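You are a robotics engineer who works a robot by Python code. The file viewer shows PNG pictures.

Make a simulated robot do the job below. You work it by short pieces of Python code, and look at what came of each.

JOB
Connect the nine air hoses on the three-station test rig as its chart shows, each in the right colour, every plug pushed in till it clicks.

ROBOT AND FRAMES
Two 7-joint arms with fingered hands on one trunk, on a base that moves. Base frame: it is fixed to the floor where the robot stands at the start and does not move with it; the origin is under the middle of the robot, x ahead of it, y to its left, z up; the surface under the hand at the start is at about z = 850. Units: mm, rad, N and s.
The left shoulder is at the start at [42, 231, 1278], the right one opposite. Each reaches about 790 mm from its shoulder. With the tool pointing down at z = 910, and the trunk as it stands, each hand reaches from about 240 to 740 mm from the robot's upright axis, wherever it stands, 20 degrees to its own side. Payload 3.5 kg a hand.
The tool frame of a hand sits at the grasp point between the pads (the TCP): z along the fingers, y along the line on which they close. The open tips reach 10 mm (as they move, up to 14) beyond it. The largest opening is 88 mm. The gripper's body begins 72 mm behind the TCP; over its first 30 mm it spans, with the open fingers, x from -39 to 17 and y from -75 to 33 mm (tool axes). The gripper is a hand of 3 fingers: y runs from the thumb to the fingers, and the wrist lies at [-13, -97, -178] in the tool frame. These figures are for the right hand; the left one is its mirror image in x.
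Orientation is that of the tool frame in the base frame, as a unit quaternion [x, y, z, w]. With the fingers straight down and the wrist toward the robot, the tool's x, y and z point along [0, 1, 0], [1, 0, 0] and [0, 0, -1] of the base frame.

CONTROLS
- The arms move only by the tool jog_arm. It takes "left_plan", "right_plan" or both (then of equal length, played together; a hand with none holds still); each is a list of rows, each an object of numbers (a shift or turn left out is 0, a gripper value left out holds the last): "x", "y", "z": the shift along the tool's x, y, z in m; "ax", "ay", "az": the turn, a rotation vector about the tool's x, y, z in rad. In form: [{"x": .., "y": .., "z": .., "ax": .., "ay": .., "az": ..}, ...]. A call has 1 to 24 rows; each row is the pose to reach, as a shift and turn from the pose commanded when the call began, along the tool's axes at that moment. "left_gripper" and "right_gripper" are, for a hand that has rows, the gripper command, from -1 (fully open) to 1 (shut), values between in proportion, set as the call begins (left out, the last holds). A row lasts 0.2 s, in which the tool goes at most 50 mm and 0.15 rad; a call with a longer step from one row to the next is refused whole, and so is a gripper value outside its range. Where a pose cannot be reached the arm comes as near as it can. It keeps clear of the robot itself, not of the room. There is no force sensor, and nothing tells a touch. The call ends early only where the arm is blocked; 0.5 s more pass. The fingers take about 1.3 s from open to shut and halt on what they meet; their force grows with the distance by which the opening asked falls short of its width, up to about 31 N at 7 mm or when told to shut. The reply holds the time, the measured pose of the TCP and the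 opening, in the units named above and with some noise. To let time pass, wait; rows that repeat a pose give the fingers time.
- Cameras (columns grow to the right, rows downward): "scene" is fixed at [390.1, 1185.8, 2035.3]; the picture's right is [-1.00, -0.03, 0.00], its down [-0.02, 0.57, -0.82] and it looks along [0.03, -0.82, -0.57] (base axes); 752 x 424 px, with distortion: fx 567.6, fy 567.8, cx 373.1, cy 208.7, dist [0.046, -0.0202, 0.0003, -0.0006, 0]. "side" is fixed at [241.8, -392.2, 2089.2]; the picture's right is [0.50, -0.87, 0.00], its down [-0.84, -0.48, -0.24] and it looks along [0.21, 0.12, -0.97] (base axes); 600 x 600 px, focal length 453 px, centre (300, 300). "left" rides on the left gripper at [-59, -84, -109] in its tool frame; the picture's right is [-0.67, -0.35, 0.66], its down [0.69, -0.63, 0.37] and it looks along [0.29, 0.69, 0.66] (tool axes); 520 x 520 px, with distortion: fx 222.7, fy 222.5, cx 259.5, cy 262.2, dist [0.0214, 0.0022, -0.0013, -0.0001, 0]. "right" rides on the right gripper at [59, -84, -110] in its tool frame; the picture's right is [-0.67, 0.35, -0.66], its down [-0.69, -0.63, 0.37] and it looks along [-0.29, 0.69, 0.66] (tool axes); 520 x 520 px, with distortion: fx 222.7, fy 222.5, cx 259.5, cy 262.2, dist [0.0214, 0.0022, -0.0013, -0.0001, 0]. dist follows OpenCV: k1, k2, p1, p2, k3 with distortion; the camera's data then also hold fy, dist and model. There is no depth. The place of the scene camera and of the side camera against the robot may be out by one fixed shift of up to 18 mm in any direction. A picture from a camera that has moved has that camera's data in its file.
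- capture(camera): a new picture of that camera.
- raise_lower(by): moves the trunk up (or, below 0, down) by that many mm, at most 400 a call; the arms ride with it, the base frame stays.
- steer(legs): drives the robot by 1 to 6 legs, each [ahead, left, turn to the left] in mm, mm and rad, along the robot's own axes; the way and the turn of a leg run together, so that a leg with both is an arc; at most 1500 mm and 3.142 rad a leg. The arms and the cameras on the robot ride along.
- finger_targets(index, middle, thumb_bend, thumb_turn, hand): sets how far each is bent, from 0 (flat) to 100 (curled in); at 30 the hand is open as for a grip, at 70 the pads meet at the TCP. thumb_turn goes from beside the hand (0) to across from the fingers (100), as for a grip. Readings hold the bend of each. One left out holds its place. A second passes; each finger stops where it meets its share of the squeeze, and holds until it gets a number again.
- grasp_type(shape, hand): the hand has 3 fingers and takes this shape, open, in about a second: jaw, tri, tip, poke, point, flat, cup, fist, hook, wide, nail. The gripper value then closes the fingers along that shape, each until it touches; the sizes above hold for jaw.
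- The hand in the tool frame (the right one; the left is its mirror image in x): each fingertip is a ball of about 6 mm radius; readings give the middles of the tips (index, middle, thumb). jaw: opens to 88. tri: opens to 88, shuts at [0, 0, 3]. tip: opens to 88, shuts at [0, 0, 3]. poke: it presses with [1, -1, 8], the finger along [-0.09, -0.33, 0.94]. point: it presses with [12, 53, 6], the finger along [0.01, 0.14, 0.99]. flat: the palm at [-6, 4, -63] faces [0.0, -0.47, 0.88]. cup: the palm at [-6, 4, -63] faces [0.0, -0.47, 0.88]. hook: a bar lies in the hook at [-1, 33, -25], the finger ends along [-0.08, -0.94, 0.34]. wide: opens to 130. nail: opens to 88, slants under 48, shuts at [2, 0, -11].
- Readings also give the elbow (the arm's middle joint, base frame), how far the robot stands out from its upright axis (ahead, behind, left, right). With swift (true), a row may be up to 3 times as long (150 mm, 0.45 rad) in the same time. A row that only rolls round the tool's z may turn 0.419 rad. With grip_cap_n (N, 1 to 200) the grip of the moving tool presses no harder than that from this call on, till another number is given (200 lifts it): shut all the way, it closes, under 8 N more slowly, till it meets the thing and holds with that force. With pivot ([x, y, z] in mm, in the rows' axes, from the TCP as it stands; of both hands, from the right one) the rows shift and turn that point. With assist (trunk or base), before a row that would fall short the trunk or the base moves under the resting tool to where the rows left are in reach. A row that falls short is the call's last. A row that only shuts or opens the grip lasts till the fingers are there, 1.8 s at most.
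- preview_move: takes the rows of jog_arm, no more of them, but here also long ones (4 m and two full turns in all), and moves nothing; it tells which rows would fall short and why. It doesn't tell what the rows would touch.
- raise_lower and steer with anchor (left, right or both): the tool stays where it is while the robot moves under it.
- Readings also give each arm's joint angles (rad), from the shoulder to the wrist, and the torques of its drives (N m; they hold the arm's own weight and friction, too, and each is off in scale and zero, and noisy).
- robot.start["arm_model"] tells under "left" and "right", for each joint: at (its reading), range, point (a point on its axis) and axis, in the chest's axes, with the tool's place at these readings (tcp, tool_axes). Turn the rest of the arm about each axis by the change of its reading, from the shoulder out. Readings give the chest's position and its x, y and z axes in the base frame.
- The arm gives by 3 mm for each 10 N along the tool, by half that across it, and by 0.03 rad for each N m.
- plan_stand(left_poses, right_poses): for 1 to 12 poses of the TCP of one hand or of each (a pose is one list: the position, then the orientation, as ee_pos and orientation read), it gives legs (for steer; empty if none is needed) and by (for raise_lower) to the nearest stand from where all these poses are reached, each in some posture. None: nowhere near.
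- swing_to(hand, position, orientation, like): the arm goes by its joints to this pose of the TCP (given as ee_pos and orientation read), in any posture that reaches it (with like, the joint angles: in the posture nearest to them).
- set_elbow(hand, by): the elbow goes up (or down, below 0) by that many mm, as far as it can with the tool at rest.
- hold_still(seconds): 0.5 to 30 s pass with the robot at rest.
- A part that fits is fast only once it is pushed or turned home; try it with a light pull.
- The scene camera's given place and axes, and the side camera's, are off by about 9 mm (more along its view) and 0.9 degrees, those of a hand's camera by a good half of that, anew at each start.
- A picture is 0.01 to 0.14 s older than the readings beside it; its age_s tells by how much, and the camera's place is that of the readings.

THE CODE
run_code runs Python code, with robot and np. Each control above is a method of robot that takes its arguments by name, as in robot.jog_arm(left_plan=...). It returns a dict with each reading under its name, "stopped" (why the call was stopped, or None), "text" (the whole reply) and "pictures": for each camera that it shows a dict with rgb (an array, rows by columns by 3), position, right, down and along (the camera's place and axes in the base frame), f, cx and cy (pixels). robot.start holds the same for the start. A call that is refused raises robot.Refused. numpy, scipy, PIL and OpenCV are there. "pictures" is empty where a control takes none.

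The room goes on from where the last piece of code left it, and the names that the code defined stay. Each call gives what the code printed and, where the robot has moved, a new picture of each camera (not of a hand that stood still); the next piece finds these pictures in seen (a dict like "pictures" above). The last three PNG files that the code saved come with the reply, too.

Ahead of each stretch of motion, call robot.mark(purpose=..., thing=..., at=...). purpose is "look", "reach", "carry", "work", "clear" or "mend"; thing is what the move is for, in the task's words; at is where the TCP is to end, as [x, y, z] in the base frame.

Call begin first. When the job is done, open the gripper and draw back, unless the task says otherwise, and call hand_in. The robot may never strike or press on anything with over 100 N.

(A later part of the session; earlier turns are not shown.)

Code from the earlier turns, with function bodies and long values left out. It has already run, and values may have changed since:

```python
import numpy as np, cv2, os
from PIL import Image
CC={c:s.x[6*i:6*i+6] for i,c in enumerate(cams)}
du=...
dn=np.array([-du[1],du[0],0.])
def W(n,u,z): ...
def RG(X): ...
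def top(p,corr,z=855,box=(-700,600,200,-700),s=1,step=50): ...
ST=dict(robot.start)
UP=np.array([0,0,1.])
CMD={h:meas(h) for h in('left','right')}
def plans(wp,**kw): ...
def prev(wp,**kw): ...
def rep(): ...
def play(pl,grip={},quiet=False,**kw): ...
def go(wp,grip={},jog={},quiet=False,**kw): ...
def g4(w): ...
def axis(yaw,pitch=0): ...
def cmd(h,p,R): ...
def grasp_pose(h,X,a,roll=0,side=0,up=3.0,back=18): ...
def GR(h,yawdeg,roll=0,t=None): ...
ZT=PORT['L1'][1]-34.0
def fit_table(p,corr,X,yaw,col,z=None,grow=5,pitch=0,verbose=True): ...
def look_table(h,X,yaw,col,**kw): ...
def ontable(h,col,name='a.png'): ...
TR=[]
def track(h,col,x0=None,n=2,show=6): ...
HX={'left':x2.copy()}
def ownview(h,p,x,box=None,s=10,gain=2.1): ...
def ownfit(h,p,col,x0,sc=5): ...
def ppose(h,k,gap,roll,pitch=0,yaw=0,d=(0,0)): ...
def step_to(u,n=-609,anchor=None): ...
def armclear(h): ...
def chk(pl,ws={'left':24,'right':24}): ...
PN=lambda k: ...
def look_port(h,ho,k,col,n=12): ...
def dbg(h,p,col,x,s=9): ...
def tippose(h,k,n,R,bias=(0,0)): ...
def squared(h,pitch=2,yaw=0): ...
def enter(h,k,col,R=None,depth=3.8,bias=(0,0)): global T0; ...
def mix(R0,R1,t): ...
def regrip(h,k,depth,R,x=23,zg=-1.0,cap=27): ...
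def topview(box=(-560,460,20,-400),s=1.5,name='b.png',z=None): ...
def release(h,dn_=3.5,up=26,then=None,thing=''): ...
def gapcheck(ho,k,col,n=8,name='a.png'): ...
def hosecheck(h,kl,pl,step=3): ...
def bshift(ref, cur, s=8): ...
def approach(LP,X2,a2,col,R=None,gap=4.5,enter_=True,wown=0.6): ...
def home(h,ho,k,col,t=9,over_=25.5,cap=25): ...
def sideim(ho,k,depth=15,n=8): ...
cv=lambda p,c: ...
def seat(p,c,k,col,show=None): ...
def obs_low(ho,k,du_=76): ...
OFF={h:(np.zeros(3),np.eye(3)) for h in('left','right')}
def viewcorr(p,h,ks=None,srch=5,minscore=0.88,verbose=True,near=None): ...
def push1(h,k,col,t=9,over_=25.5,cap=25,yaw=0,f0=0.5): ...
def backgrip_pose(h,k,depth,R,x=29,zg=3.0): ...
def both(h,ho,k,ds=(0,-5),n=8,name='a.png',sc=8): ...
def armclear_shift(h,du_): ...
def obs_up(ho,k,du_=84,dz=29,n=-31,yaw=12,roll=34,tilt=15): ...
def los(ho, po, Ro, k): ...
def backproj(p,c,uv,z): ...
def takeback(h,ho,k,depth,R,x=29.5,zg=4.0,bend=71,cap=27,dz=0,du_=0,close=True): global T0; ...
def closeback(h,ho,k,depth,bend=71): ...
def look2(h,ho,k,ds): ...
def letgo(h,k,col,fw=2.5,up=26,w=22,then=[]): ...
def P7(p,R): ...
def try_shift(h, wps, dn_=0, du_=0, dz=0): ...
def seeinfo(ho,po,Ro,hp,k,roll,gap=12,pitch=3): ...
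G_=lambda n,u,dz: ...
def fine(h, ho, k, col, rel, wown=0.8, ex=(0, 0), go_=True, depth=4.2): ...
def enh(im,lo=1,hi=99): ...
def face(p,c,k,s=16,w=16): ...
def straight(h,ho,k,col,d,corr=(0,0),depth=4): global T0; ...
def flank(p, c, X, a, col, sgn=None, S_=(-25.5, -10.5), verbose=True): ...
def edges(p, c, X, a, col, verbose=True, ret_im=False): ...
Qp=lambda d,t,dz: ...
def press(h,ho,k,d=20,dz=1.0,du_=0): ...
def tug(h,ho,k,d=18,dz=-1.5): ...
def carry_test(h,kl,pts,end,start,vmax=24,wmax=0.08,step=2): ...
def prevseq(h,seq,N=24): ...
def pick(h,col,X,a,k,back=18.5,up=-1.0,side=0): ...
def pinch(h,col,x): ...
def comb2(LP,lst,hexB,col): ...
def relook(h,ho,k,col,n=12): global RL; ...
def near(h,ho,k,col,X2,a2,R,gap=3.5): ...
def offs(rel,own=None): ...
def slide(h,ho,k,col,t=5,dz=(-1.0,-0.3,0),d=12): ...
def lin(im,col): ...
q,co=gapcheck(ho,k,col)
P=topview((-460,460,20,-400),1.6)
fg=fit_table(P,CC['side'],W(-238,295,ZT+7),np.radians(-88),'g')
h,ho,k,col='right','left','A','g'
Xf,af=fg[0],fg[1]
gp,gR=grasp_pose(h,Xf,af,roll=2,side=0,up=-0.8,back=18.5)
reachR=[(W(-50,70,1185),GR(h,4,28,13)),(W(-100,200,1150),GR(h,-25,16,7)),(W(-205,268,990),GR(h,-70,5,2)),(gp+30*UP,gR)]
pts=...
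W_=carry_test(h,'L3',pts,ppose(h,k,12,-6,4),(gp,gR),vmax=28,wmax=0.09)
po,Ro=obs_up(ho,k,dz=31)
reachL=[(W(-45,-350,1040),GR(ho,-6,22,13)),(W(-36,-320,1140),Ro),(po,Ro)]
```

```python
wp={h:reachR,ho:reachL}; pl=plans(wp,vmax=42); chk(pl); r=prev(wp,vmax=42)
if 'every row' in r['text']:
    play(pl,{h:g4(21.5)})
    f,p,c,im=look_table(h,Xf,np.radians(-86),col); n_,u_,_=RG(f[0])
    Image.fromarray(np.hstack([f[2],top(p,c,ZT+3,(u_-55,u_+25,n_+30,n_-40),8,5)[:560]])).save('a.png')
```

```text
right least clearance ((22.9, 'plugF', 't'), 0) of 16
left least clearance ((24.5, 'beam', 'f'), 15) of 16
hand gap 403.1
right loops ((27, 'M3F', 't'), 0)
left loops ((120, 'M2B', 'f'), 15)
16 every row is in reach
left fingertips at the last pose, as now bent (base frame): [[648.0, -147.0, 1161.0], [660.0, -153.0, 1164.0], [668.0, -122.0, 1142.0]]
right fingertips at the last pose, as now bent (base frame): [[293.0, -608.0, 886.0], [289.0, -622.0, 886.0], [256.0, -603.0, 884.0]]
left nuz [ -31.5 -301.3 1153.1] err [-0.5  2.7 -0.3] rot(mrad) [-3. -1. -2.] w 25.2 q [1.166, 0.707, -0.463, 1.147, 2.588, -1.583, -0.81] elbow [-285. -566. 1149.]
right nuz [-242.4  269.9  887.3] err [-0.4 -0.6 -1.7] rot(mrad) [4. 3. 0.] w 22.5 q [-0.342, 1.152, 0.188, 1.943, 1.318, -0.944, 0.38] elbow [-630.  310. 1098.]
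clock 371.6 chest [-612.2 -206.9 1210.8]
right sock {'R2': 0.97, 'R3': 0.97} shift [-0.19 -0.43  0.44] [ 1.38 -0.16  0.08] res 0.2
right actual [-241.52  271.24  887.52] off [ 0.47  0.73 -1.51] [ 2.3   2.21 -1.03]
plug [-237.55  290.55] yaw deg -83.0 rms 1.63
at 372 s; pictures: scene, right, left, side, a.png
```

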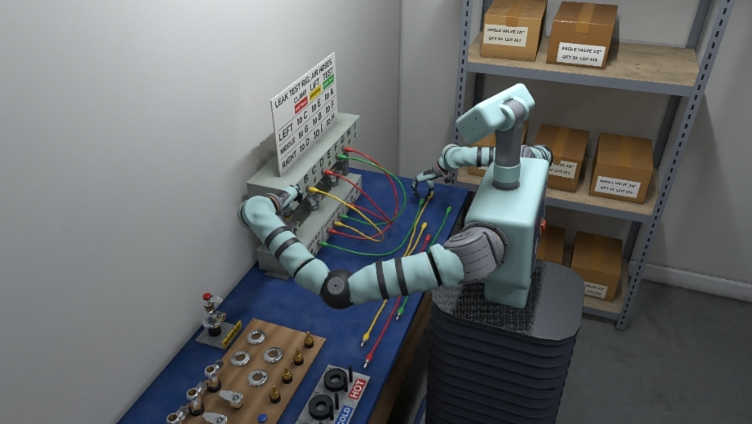

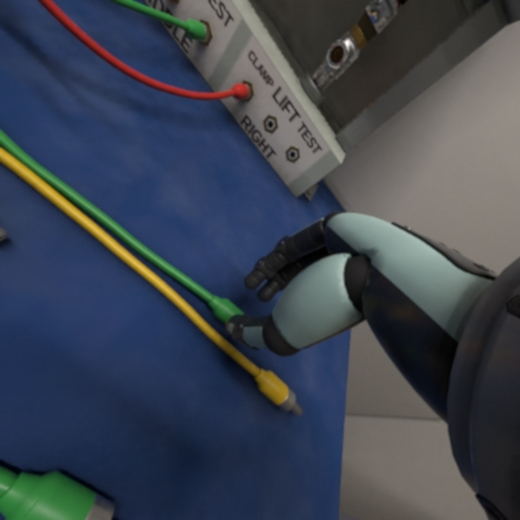

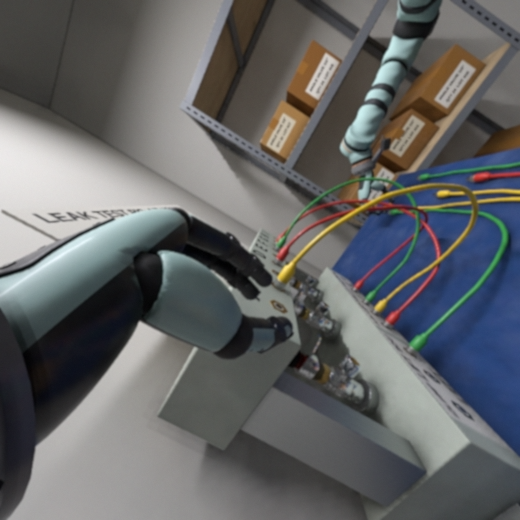

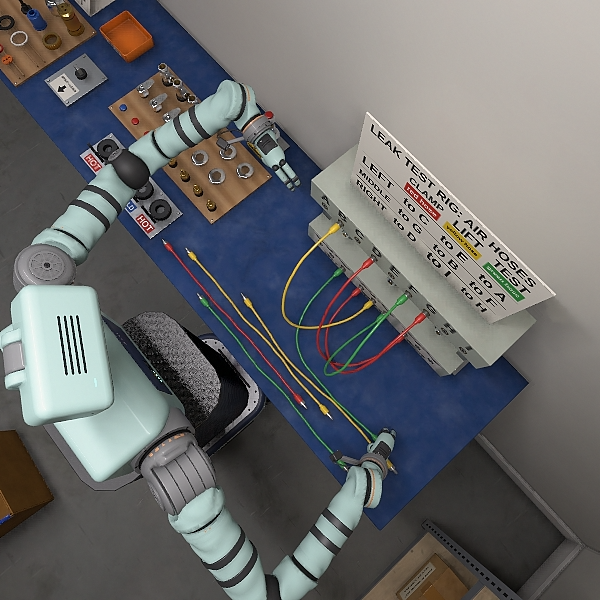

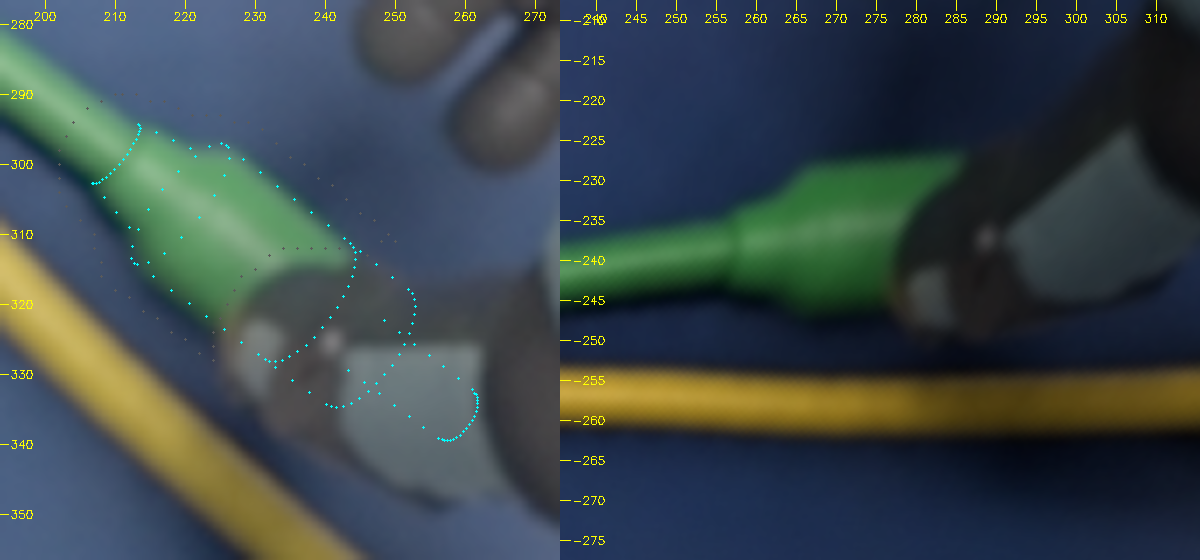

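```python
import inspect
f,p,c,im=look_table(h,f[0],np.radians(-83),col)
Image.fromarray(im).save('a.png')
print(RG(f[0]),f[1], ST['right_fingertips'])
rep()
```

```text
right sock {'R2': 0.97, 'R3': 0.97} shift [-0.17 -0.44  0.43] [ 1.39 -0.2   0.16] res 0.2
right actual [-241.5   271.24  887.51] off [ 0.48  0.72 -1.52] [ 2.39  2.22 -1.06]
plug [-237.55  290.55] yaw deg -83.0 rms 1.61
[-237.55  290.55  859.82] [-0.21 -0.98  0.  ] [[5.3, 16.8, 3.0], [-8.8, 17.5, 3.2], [0.2, -17.4, 1.3]]
left nuz [ -31.5 -301.3 1153.1] err [-0.5  2.7 -0.3] rot(mrad) [-3. -1. -2.] w 25.2 q [1.166, 0.707, -0.463, 1.147, 2.588, -1.583, -0.81] elbow [-285. -566. 1149.]
right nuz [-242.4  269.9  887.3] err [-0.4 -0.6 -1.7] rot(mrad) [4. 3. 0.] w 22.5 q [-0.342, 1.152, 0.188, 1.943, 1.318, -0.944, 0.38] elbow [-630.  310. 1098.]
clock 371.6 chest [-612.2 -206.9 1210.8]
at 372 s; pictures: a.png
```

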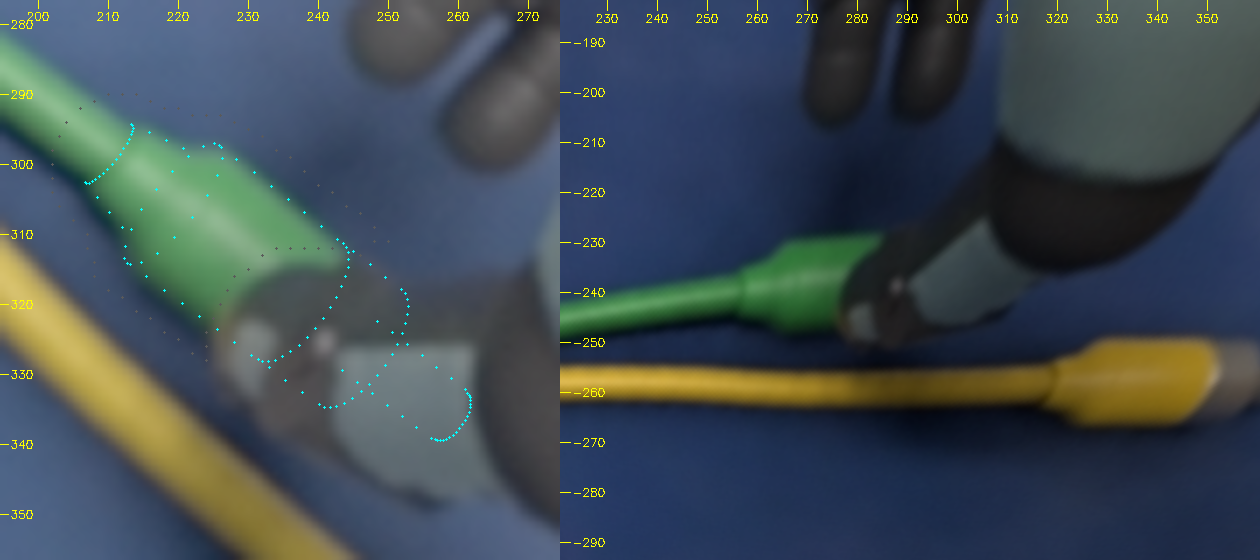

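```python
X0=f[0]; a0=f[1]
gp,gR=grasp_pose(h,X0,axis(np.radians(-81)),roll=2,side=0,up=-1.0,back=18.5)
th=np.array(ST[h+'_fingertips'][2]); t0=RG(gp+gR@th); print('thumb at plain grasp',t0.round(1),'TCP',RG(gp).round(1))
wp=[]
for n_,z_ in[(-254.5,873),(-252.5,866.5),(-248,863),(-245.5,t0[2])]:
    wp.append((gp+(n_-t0[0])*dn+(z_-t0[2])*UP-0.8*du*(n_+254.5)/9,gR)); print(RG(wp[-1][0]).round(1))
robot.mark(purpose='reach',thing='green hose free plug',at=[float(v) for v in wp[-1][0]])
go({h:[cmd(h,*w) for w in wp]},vmax=6,wmax=0.05,quiet=True)
x,p=ontable(h,col,'a.png'); print(x.round(2),ST[h+'_fingertips'])
c,_=viewcorr(p,h); Image.fromarray(top(p,c,ZT+5,(220,360,-180,-292),5,10)).save('b.png')
```

```text
thumb at plain grasp [-257.6  274.8  856.9] TCP [-240.4  272.3  858.8]
[-237.3  272.3  874.9]
[-235.3  272.1  868.4]
[-230.8  271.7  864.9]
[-228.3  271.5  858.8]
right sock {'R2': 0.97, 'R3': 0.97} shift [ 0.09 -0.26  0.59] [1.37 0.45 0.47] res 0.1
right actual [-230.82  269.73  860.02] off [-2.   -1.02 -0.32] [ 0.63  3.83 -5.05]
right shoulder [-20.73  -5.51  -0.04] pitch,yaw [-1.5  -0.77] +- [1.23 0.95] at s=-18 [-2.74 -5.27  0.43] rms 0.55
[-20.73  -5.51  -0.04  -0.03  -0.01] [[5.3, 16.8, 3.0], [-8.8, 17.5, 3.2], [-0.2, -18.4, 1.4]]
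right sock {'R2': 0.97, 'R3': 0.97} shift [ 0.09 -0.26  0.59] [1.37 0.45 0.47] res 0.1
at 374 s; pictures: scene, right, side, a.png, b.png
```

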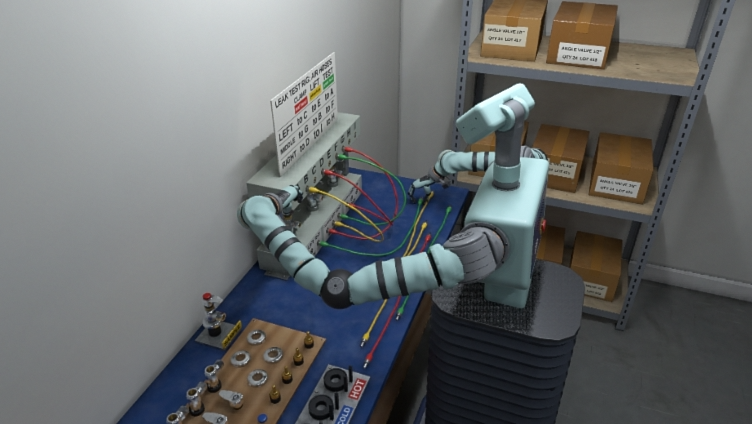

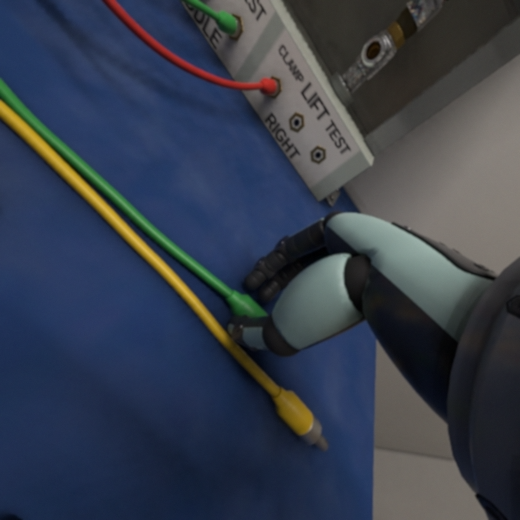

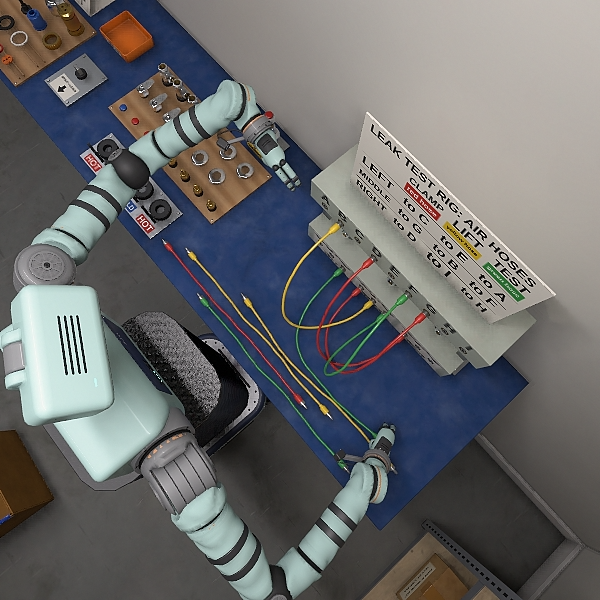

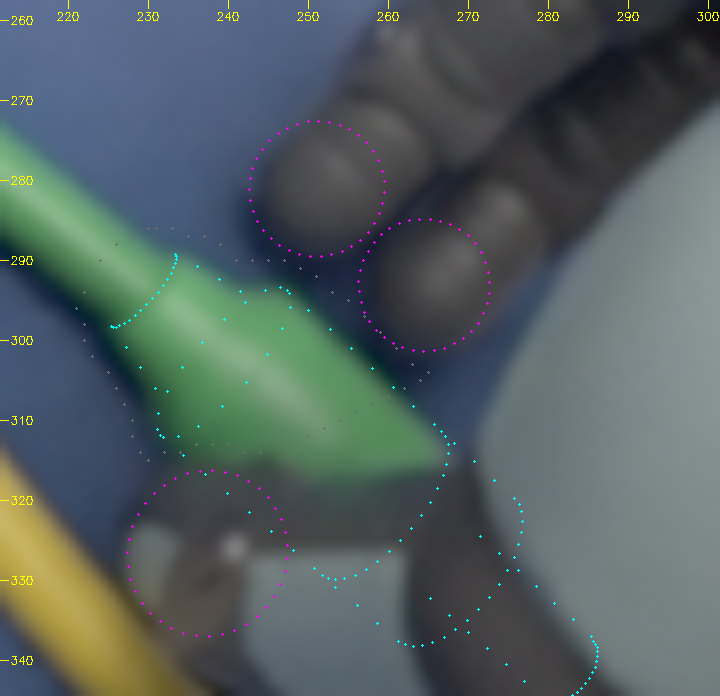

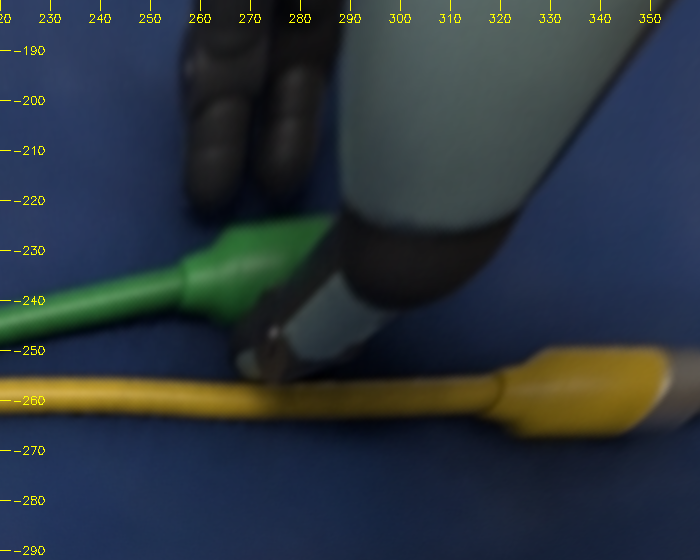

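```python
cp,cR=CMD[h]; CMD[h]=(cp+1.0*axis(np.radians(-81))-0.5*dn,cR)
x=pinch(h,col,x); print(x.round(2))
```

```text
t 374.8 w 12.7 [[4.0, 10.5, 3.5], [-10.0, 9.6, 2.9], [0.0, -10.9, 1.8]]
right shoulder [-21.64  -0.42   2.54] pitch,yaw [ 2.09 -0.51] +- [0.69 0.54] at s=-18 [-3.65 -0.26  1.88] rms 0.62
[-21.64  -0.42   2.54   0.04  -0.01]
at 375 s; pictures: scene, right, side, t.png
```

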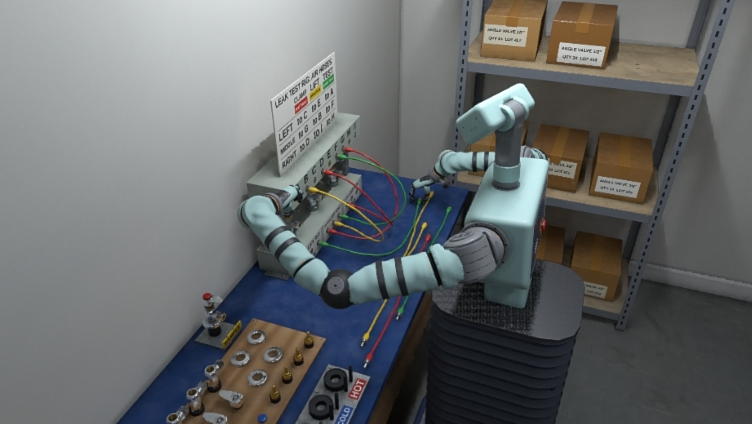

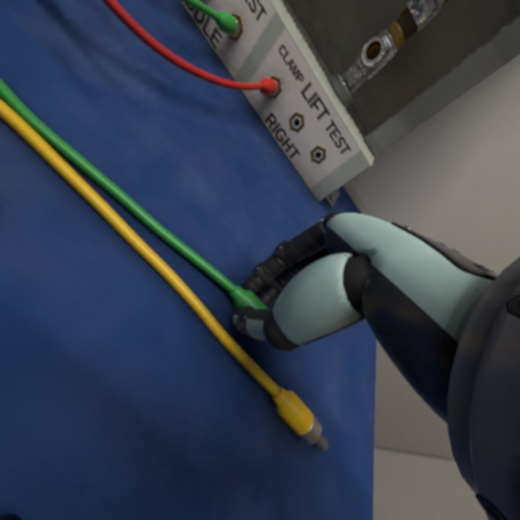

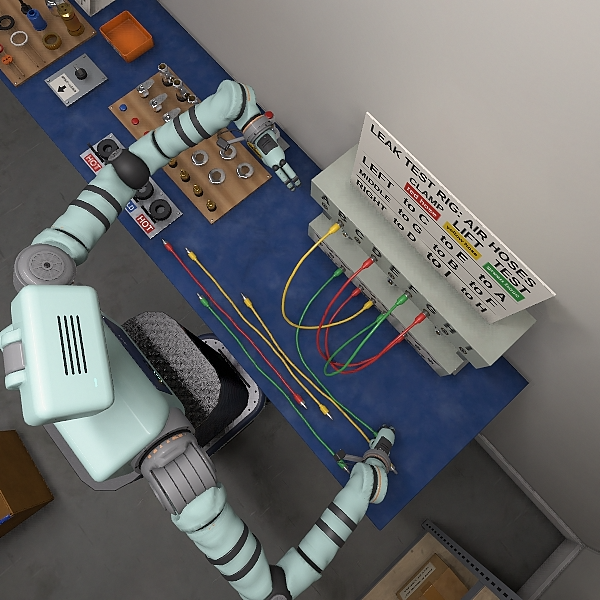

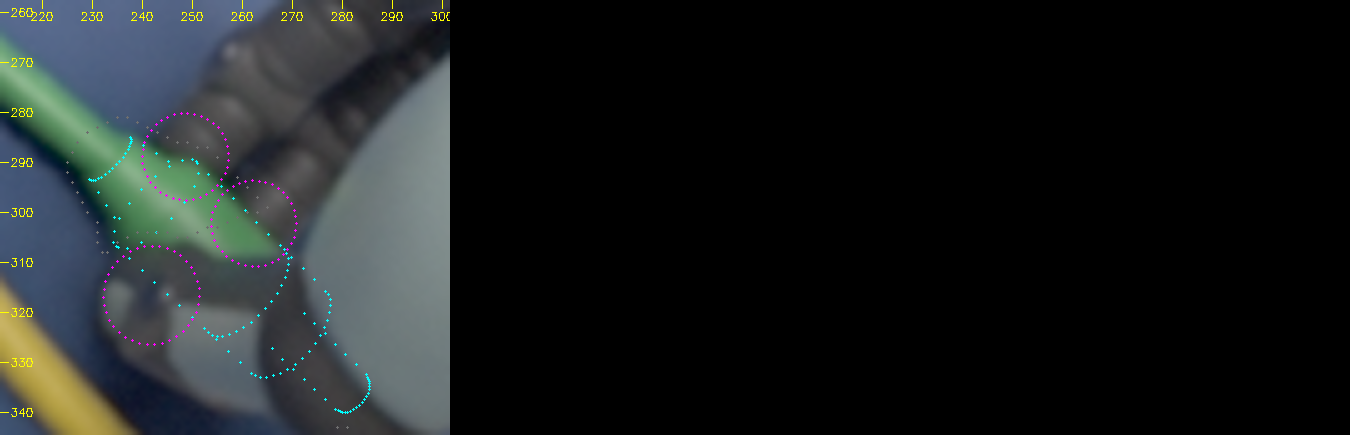

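```python
x,p=track(h,col,x,n=10,show=3)
xo,im=ownfit(h,p,col,np.array([-20.5,-1.5,1.2,-0.02,-0.035])); print(xo.round(2))
Image.fromarray(ownview(h,p,np.array([-20.5,-1.5,1.2,-0.02,-0.035]),s=12)).save('a.png')
print(HX)
```

```text
t 374.8 w 12.7 [[4.0, 10.5, 3.5], [-10.0, 9.6, 2.9], [0.0, -10.9, 1.8]]
right shoulder [-21.64  -0.42   2.54] pitch,yaw [ 2.09 -0.51] +- [0.69 0.54] at s=-18 [-3.65 -0.26  1.88] rms 0.62
right shoulder [-21.67  -1.43   1.16] pitch,yaw [-0.12 -2.04] +- [0.47 0.17] at s=-18 [-3.68 -0.79  1.2 ] rms 0.6
[-21.67  -1.43   1.16  -0.    -0.04]
{'left': array([29.93, -0.  ,  7.13,  0.17, -0.  ]), 'right': array([-19.6 ,  -2.  ,   1.  ,  -0.02,  -0.03])}
at 375 s; pictures: t.png, a.png
```

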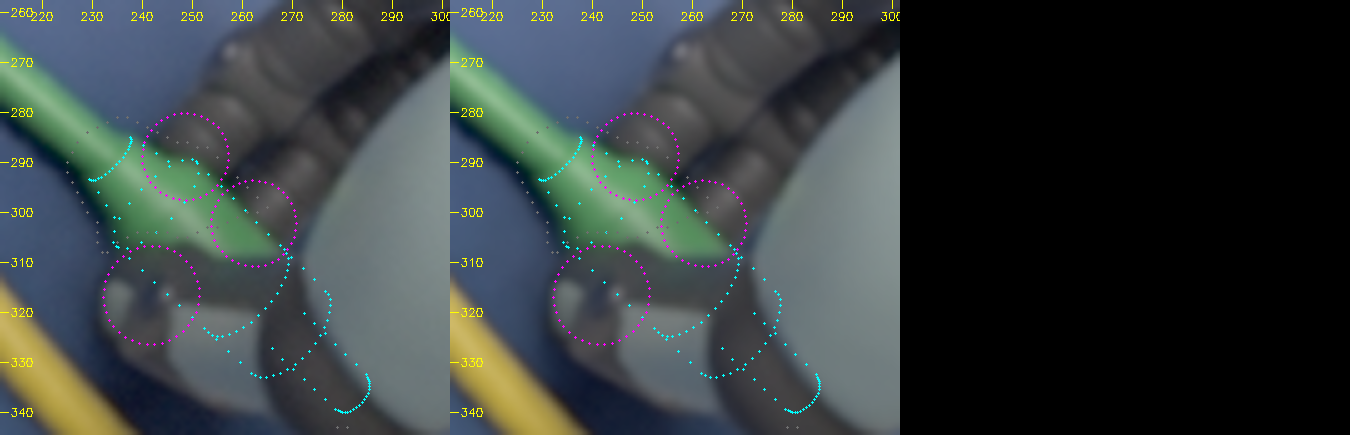

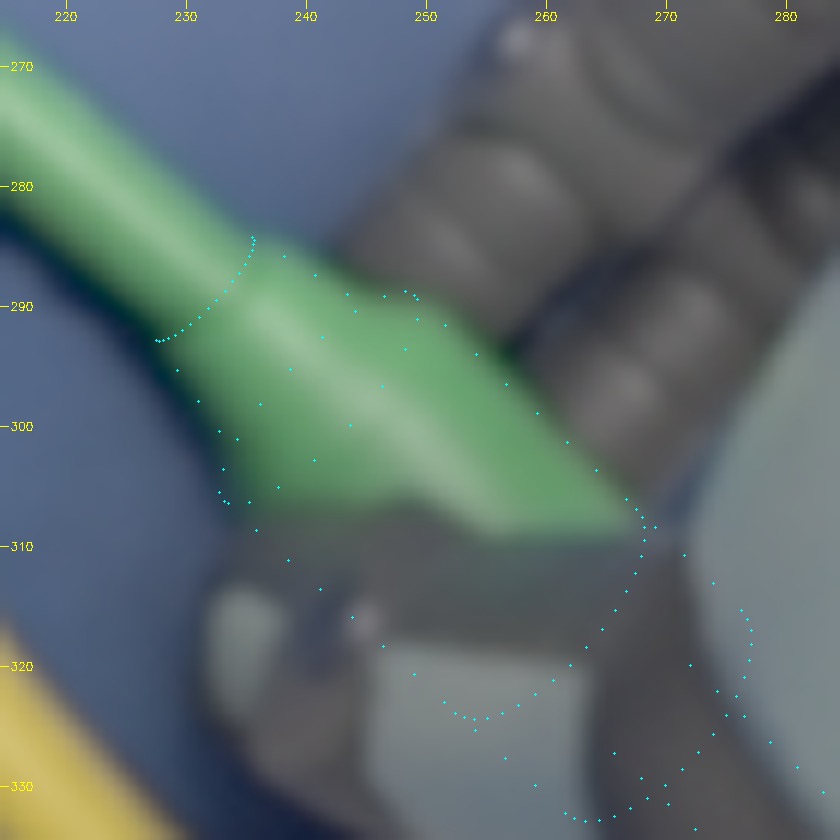

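```python
cp,cR=CMD[h]; a_=axis(np.radians(-81))
play({h:[(cp,cR),(cp+2*a_,cR),(cp+3.0*a_,cR)]},{h:g4(19)},quiet=True)
x,p=ontable(h,col,'a.png'); print(x.round(2),ST[h+'_fingertips'])
if abs(abs(x[0])-18.5)<1.8 and abs(x[1])<4: x=pinch(h,col,x)
```

```text
right sock {'R2': 0.97, 'R3': 0.96} shift [-0.46 -0.43 -0.16] [ 0.62 -1.21  0.06] res 0.3
right actual [-229.11  273.54  860.07] off [-0.42 -1.16 -0.27] [ 0.15  2.48 -5.  ]
right shoulder [-16.68  -1.36   0.27] pitch,yaw [-0.86  1.72] +- [1.23 0.92] at s=-18 [ 1.31 -1.9   0.54] rms 0.55
[-16.68  -1.36   0.27  -0.01   0.03] [[4.1, 14.2, 2.7], [-10.1, 15.4, 3.0], [-0.1, -14.5, 1.8]]
at 377 s; pictures: scene, right, side, a.png
```

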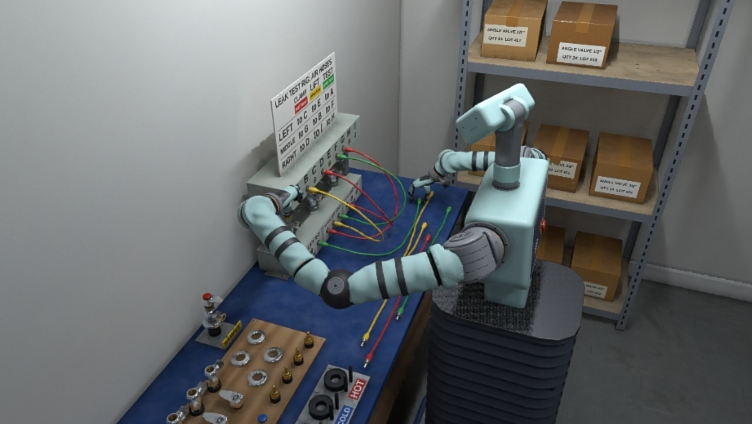

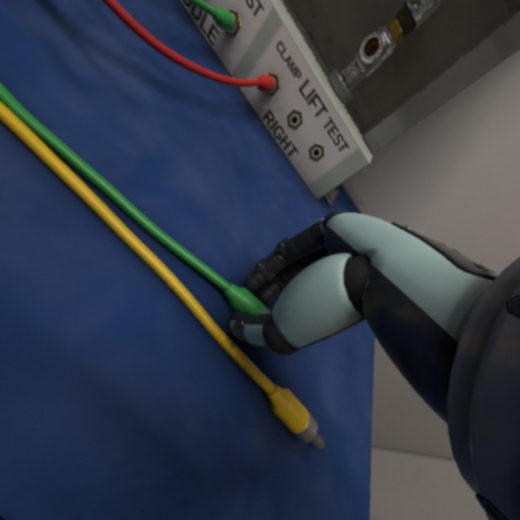

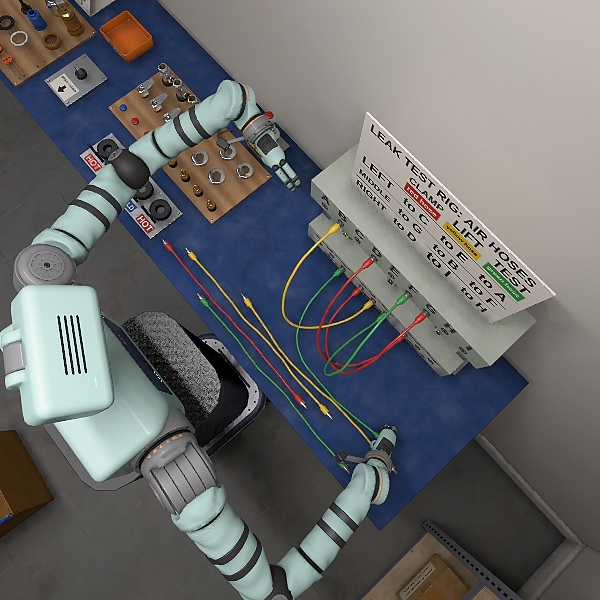

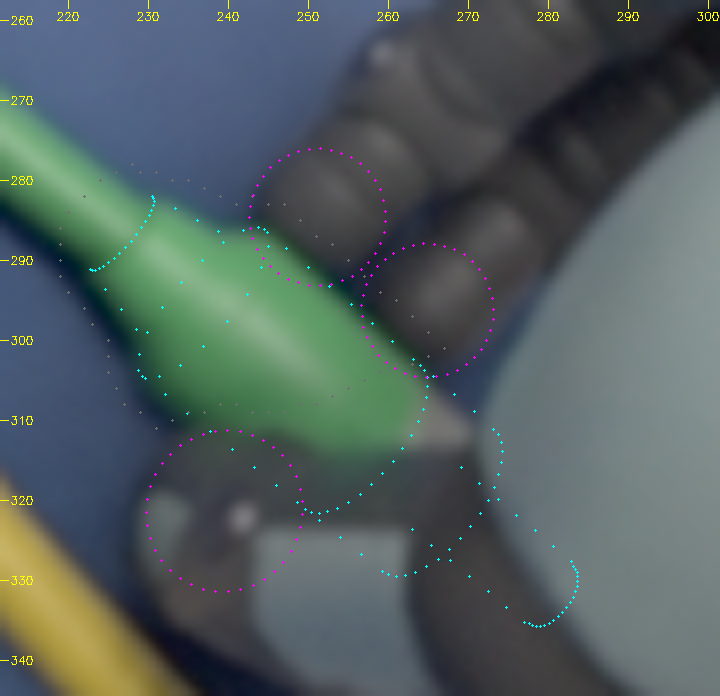

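```python
cp,cR=CMD[h]; CMD[h]=(cp-1.2*a_,cR)
x=pinch(h,col,x); print(x.round(2))
xo,im=ownfit(h,TR[-1]['p'],col,np.array([-19,-1.5,1.2,-0.02,-0.035]))
HX[h]=np.array([xo[0],-1.5,1.2,-0.02,-0.035]); OFF[h]=(np.zeros(3),np.eye(3))
pts=[(-222,283,885,-79,2,3),(-210,215,990,-60,2,16),(-195,110,1100,-38,-2,24),(-172,-10,1168,-18,-5,26),(-135,-130,1180,-2,-6,22),(-85,-205,1150,4,-6,12),(-48,-219,1126,2,-6,6)]
W_=carry_test(h,'L3',pts,ppose(h,k,12,-6,4),CMD[h],vmax=27,wmax=0.09)
prevseq(h,W_)
```

```text
t 377.9 w 9.2 [[4.6, 10.5, 2.8], [-9.2, 10.5, 3.1], [0.2, -12.2, 2.4]]
right shoulder [-17.98  -0.68   1.61] pitch,yaw [-0.42  0.03] +- [0.82 0.64] at s=-18 [ 0.02 -0.68  1.74] rms 0.62
[-17.98  -0.68   1.61  -0.01   0.  ]
right shoulder [-18.    -1.46   0.52] pitch,yaw [-3.33 -2.07] +- [0.42 0.17] at s=-18 [-0.04 -0.8   1.57] rms 0.62
29 clear ((26.6, 'beam', 'p'), 28) loops ((23, 'M1G', 'f'), 10)
[-225  288  872] apex -272 Rend 264 M3F:78@0.3 M2B:50@0.3 M1G:74@0.0 R1D:89@0.4
[-217  266  920] apex -280 Rend 206 M3F:76@0.4 M2B:54@0.3 M1G:74@0.0 R1D:89@0.3
[-213  236  963] apex -290 Rend 197 M3F:68@0.4 M2B:59@0.3 M1G:74@0.0 R1D:87@0.4
[-208  203 1005] apex -297 Rend 187 M3F:56@0.4 M2B:62@0.3 M1G:66@0.5 R1D:84@0.4
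[-203  168 1046] apex -300 Rend 176 M3F:44@0.5 M2B:62@0.3 M1G:48@0.6 R1D:82@0.4
[-198  130 1084] apex -301 Rend 162 M3F:37@0.6 M2B:61@0.3 M1G:44@0.7 R1D:80@0.5
[-191   88 1117] apex -304 Rend 163 M3F:43@0.7 M2B:55@0.4 M1G:70@0.7 R1D:84@0.5
[-183   44 1146] apex -304 Rend 162 M3F:66@0.7 M2B:49@0.4 M1G:74@0.0 R1D:89@0.6
[-173   -5 1167] apex -301 Rend 164 M3F:102@0.7 M2B:47@0.4 M1G:74@0.0 R1D:97@0.6
[-160  -57 1175] apex -299 Rend 168 M3F:141@0.8 M2B:49@0.4 M1G:74@0.0 R1D:92@0.8
[-144 -108 1180] apex -293 Rend 171 M3F:170@0.0 M2B:52@0.4 M1G:74@0.0 R1D:105@0.8
[-123 -157 1176] apex -284 Rend 176 M3F:170@0.0 M2B:57@0.4 M1G:74@0.0 R1D:127@0.8
[ -95 -198 1156] apex -275 Rend 173 M3F:170@0.0 M2B:57@0.9 M1G:74@0.0 R1D:150@0.9
[ -54 -217 1129] apex -261 Rend 181 M3F:170@0.0 M2B:52@0.9 M1G:74@0.0 R1D:161@0.9
[ -27 -220 1121] apex -248 Rend 186 M3F:170@0.0 M2B:55@0.9 M1G:74@0.0 R1D:165@0.9
[ -27 -220 1121] apex -248 Rend 186 M3F:170@0.0 M2B:55@0.9 M1G:74@0.0 R1D:165@0.9
every row is in reach
at 378 s; pictures: scene, right, side, t.png
```

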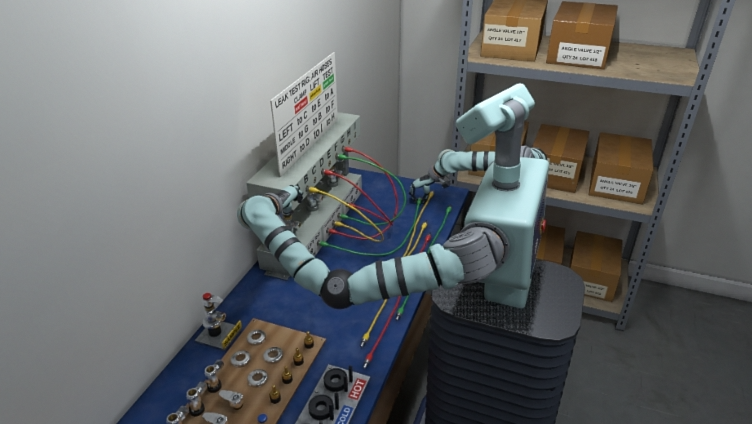

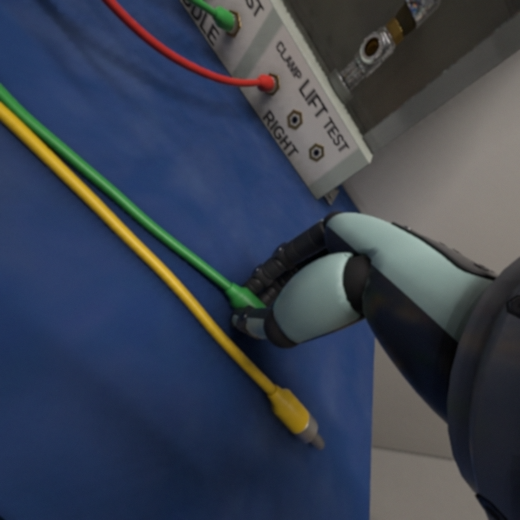

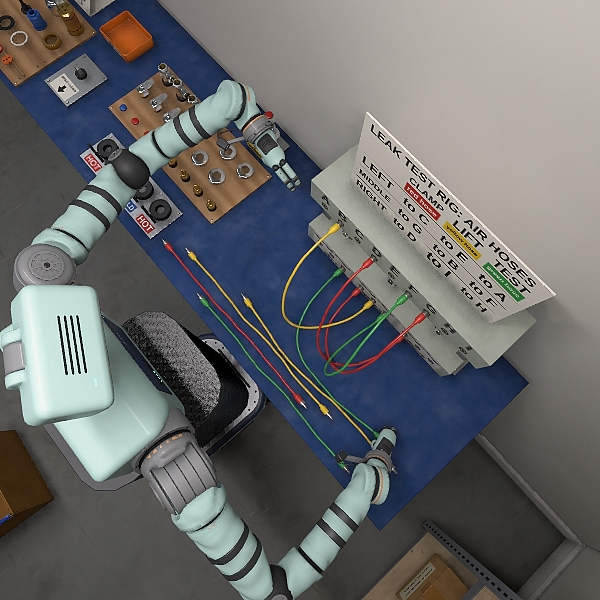

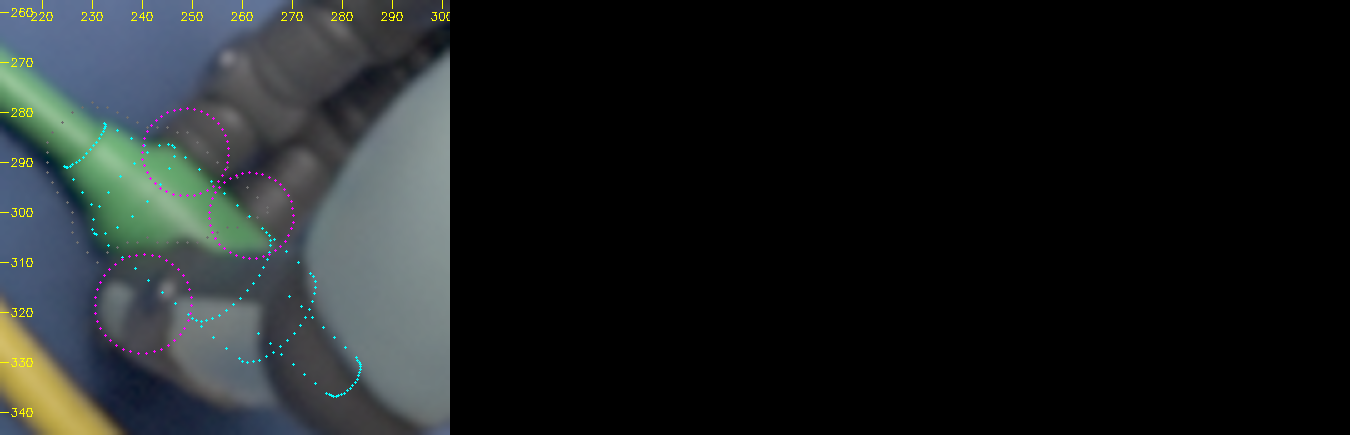

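```python
robot.mark(purpose='carry',thing='green hose free plug to port A',at=[float(v) for v in W_[-1][0]])
pl=plans({h:W_},vmax=27,wmax=0.09); play(pl)
print(ST[h+'_fingertips'])
LP=look_port(h,ho,k,col,n=16)
```

```text
left nuz [ -32.3 -305.1 1153.4] err [-1.3 -1.1 -0. ] rot(mrad) [-5. -1. -0.] w 25.2 q [1.164, 0.703, -0.443, 1.164, 2.574, -1.59, -0.787] elbow [-288. -570. 1145.]
right nuz [ -45.1 -221.7 1119.9] err [-0.  -0.6 -1.7] rot(mrad) [-2. -1. -1.] w 8.9 q [1.573, 0.415, -0.827, 0.986, 2.182, -1.787, -0.206] elbow [-251.   34. 1225.]
clock 385.3 chest [-608.4 -208.2 1208.8]
[[4.6, 10.5, 2.8], [-10.2, 10.1, 2.6], [0.2, -12.2, 2.4]]
right sock {'L1': 0.98, 'L2': 0.9} shift [-0.13  0.2  -0.07] [-0.19 -0.54  0.1 ] res 0.1
left sock {'L1': 0.98} shift [0.86 0.16 0.45] [-0.33 -1.73  1.39] res 0.2
right actual [ -43.83 -221.11 1119.4 ] off [ 1.2  -0.09 -2.2 ] [ 2.01  3.36 -1.91]
tip [ -10.81 -220.02 1120.35] port [-220.  1122.4] axis [0.1 4.2]
right shoulder [-18.94  -1.43  -0.93] pitch,yaw [-7.62 -2.04] +- [0.46 0.17] at s=-18 [-1.11 -0.79  1.45] rms 0.58
own-perp change at tip -2.33 e [ 0.04  0.86 -0.51] cross e [-0.07  0.29  0.95]
at 385 s; pictures: scene, right, side, a.png
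```

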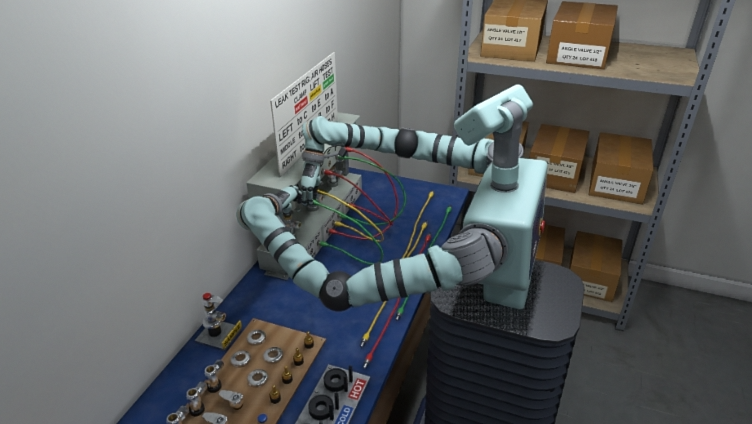

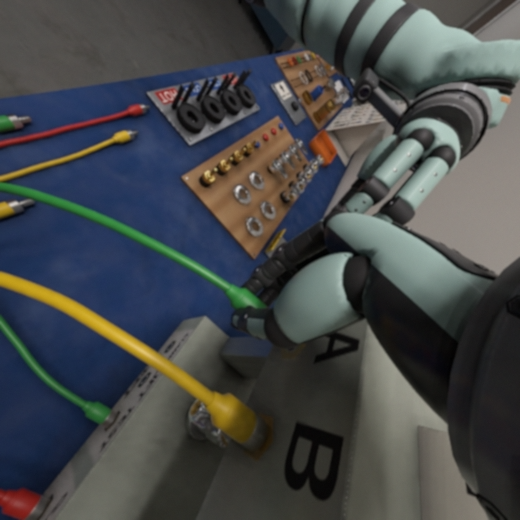

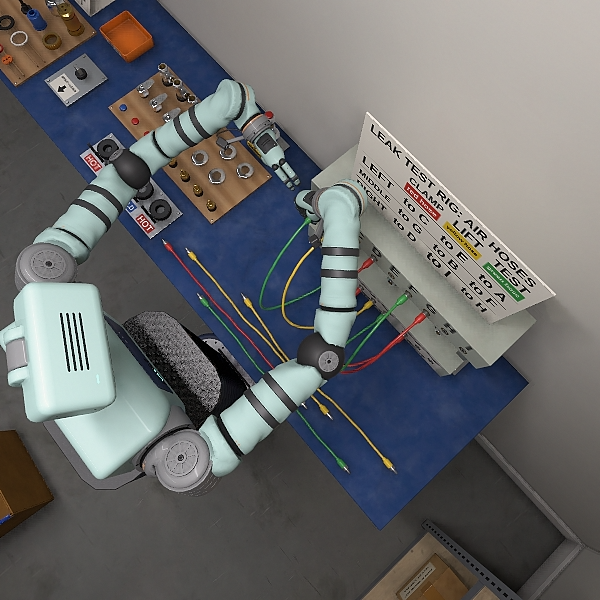

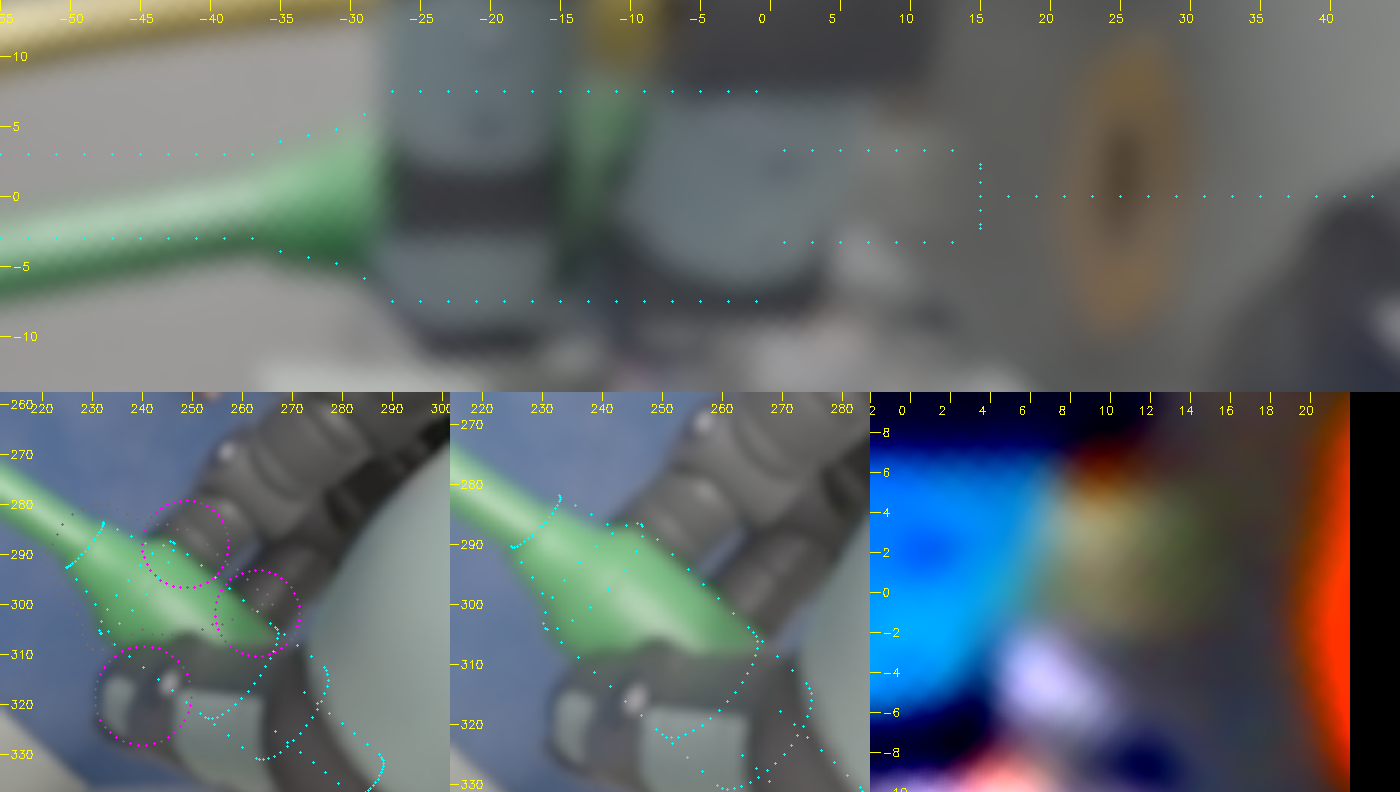

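```python
X2,a2=comb2(LP,[(-36,-1.0),(-30,-0.5),(12,1.7)],0.8,col)
near(h,ho,k,col,X2,a2,squared(h,3,0))
```

```text
socket predicted 1.24 seen 0.8
relief mid [0.01 0.01 0.03 0.06 0.12] half [3.8 4.  4.2 4.4 4.7] flank [-0.1  -0.07 -0.06 -0.04 -0.02 -0.02 -0.01  0.04  0.05 -0.   -0.07 -0.1  -0.07  0.03  0.1 ] w [1. 1. 1. 1. 1. 1. 1. 1. 1. 1. 1. 1. 1. 1. 1.]
  flank only: slope 0.3 tip 0.17 | all: slope -0.1 at -20 -0.01 tip -0.05 (toward fingers)
HX [-18.83  -1.8   -0.37] [-4.9 -1.2] tip [ -10.16 -220.22 1122.93] axis [-1.1  7.8]
[(0.8, 'beam', 'f'), (17.4, 'chart', 'w'), (25.6, 'plugB', 't')]
right actual [ -37.73 -220.55 1122.65] off [ 0.8   0.9  -1.29] [-1.11  4.51 -1.17]
right shoulder [-18.7   -1.78  -0.83] pitch,yaw [-5.46 -1.26] +- [0.47 0.17] at s=-18 [-0.78 -1.38  0.89] rms 0.57
relief mid [-0.05 -0.04 -0.02 -0.    0.06] half [3.9 4.1 4.3 4.5 4.7] flank [-0.07 -0.05 -0.04 -0.04 -0.06 -0.08 -0.07 -0.03 -0.01 -0.02 -0.07 -0.11 -0.12 -0.04  0.07] w [1. 1. 1. 1. 1. 1. 1. 1. 1. 1. 1. 1. 1. 1. 1.]
  flank only: slope 0.1 tip 0.0 | all: slope -0.1 at -20 -0.04 tip -0.08 (toward fingers)
model tip [  -3.96 -219.04 1123.38] axis [-0.1  3.1] model cross 1.17 toward fingers: edges -0.43 colour fit -0.02 e_f [-0.03 -0.87  0.49] e_cross [-0.05  0.27  0.96] ['L1']
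at 387 s; pictures: scene, right, side, b.png, a.png
```

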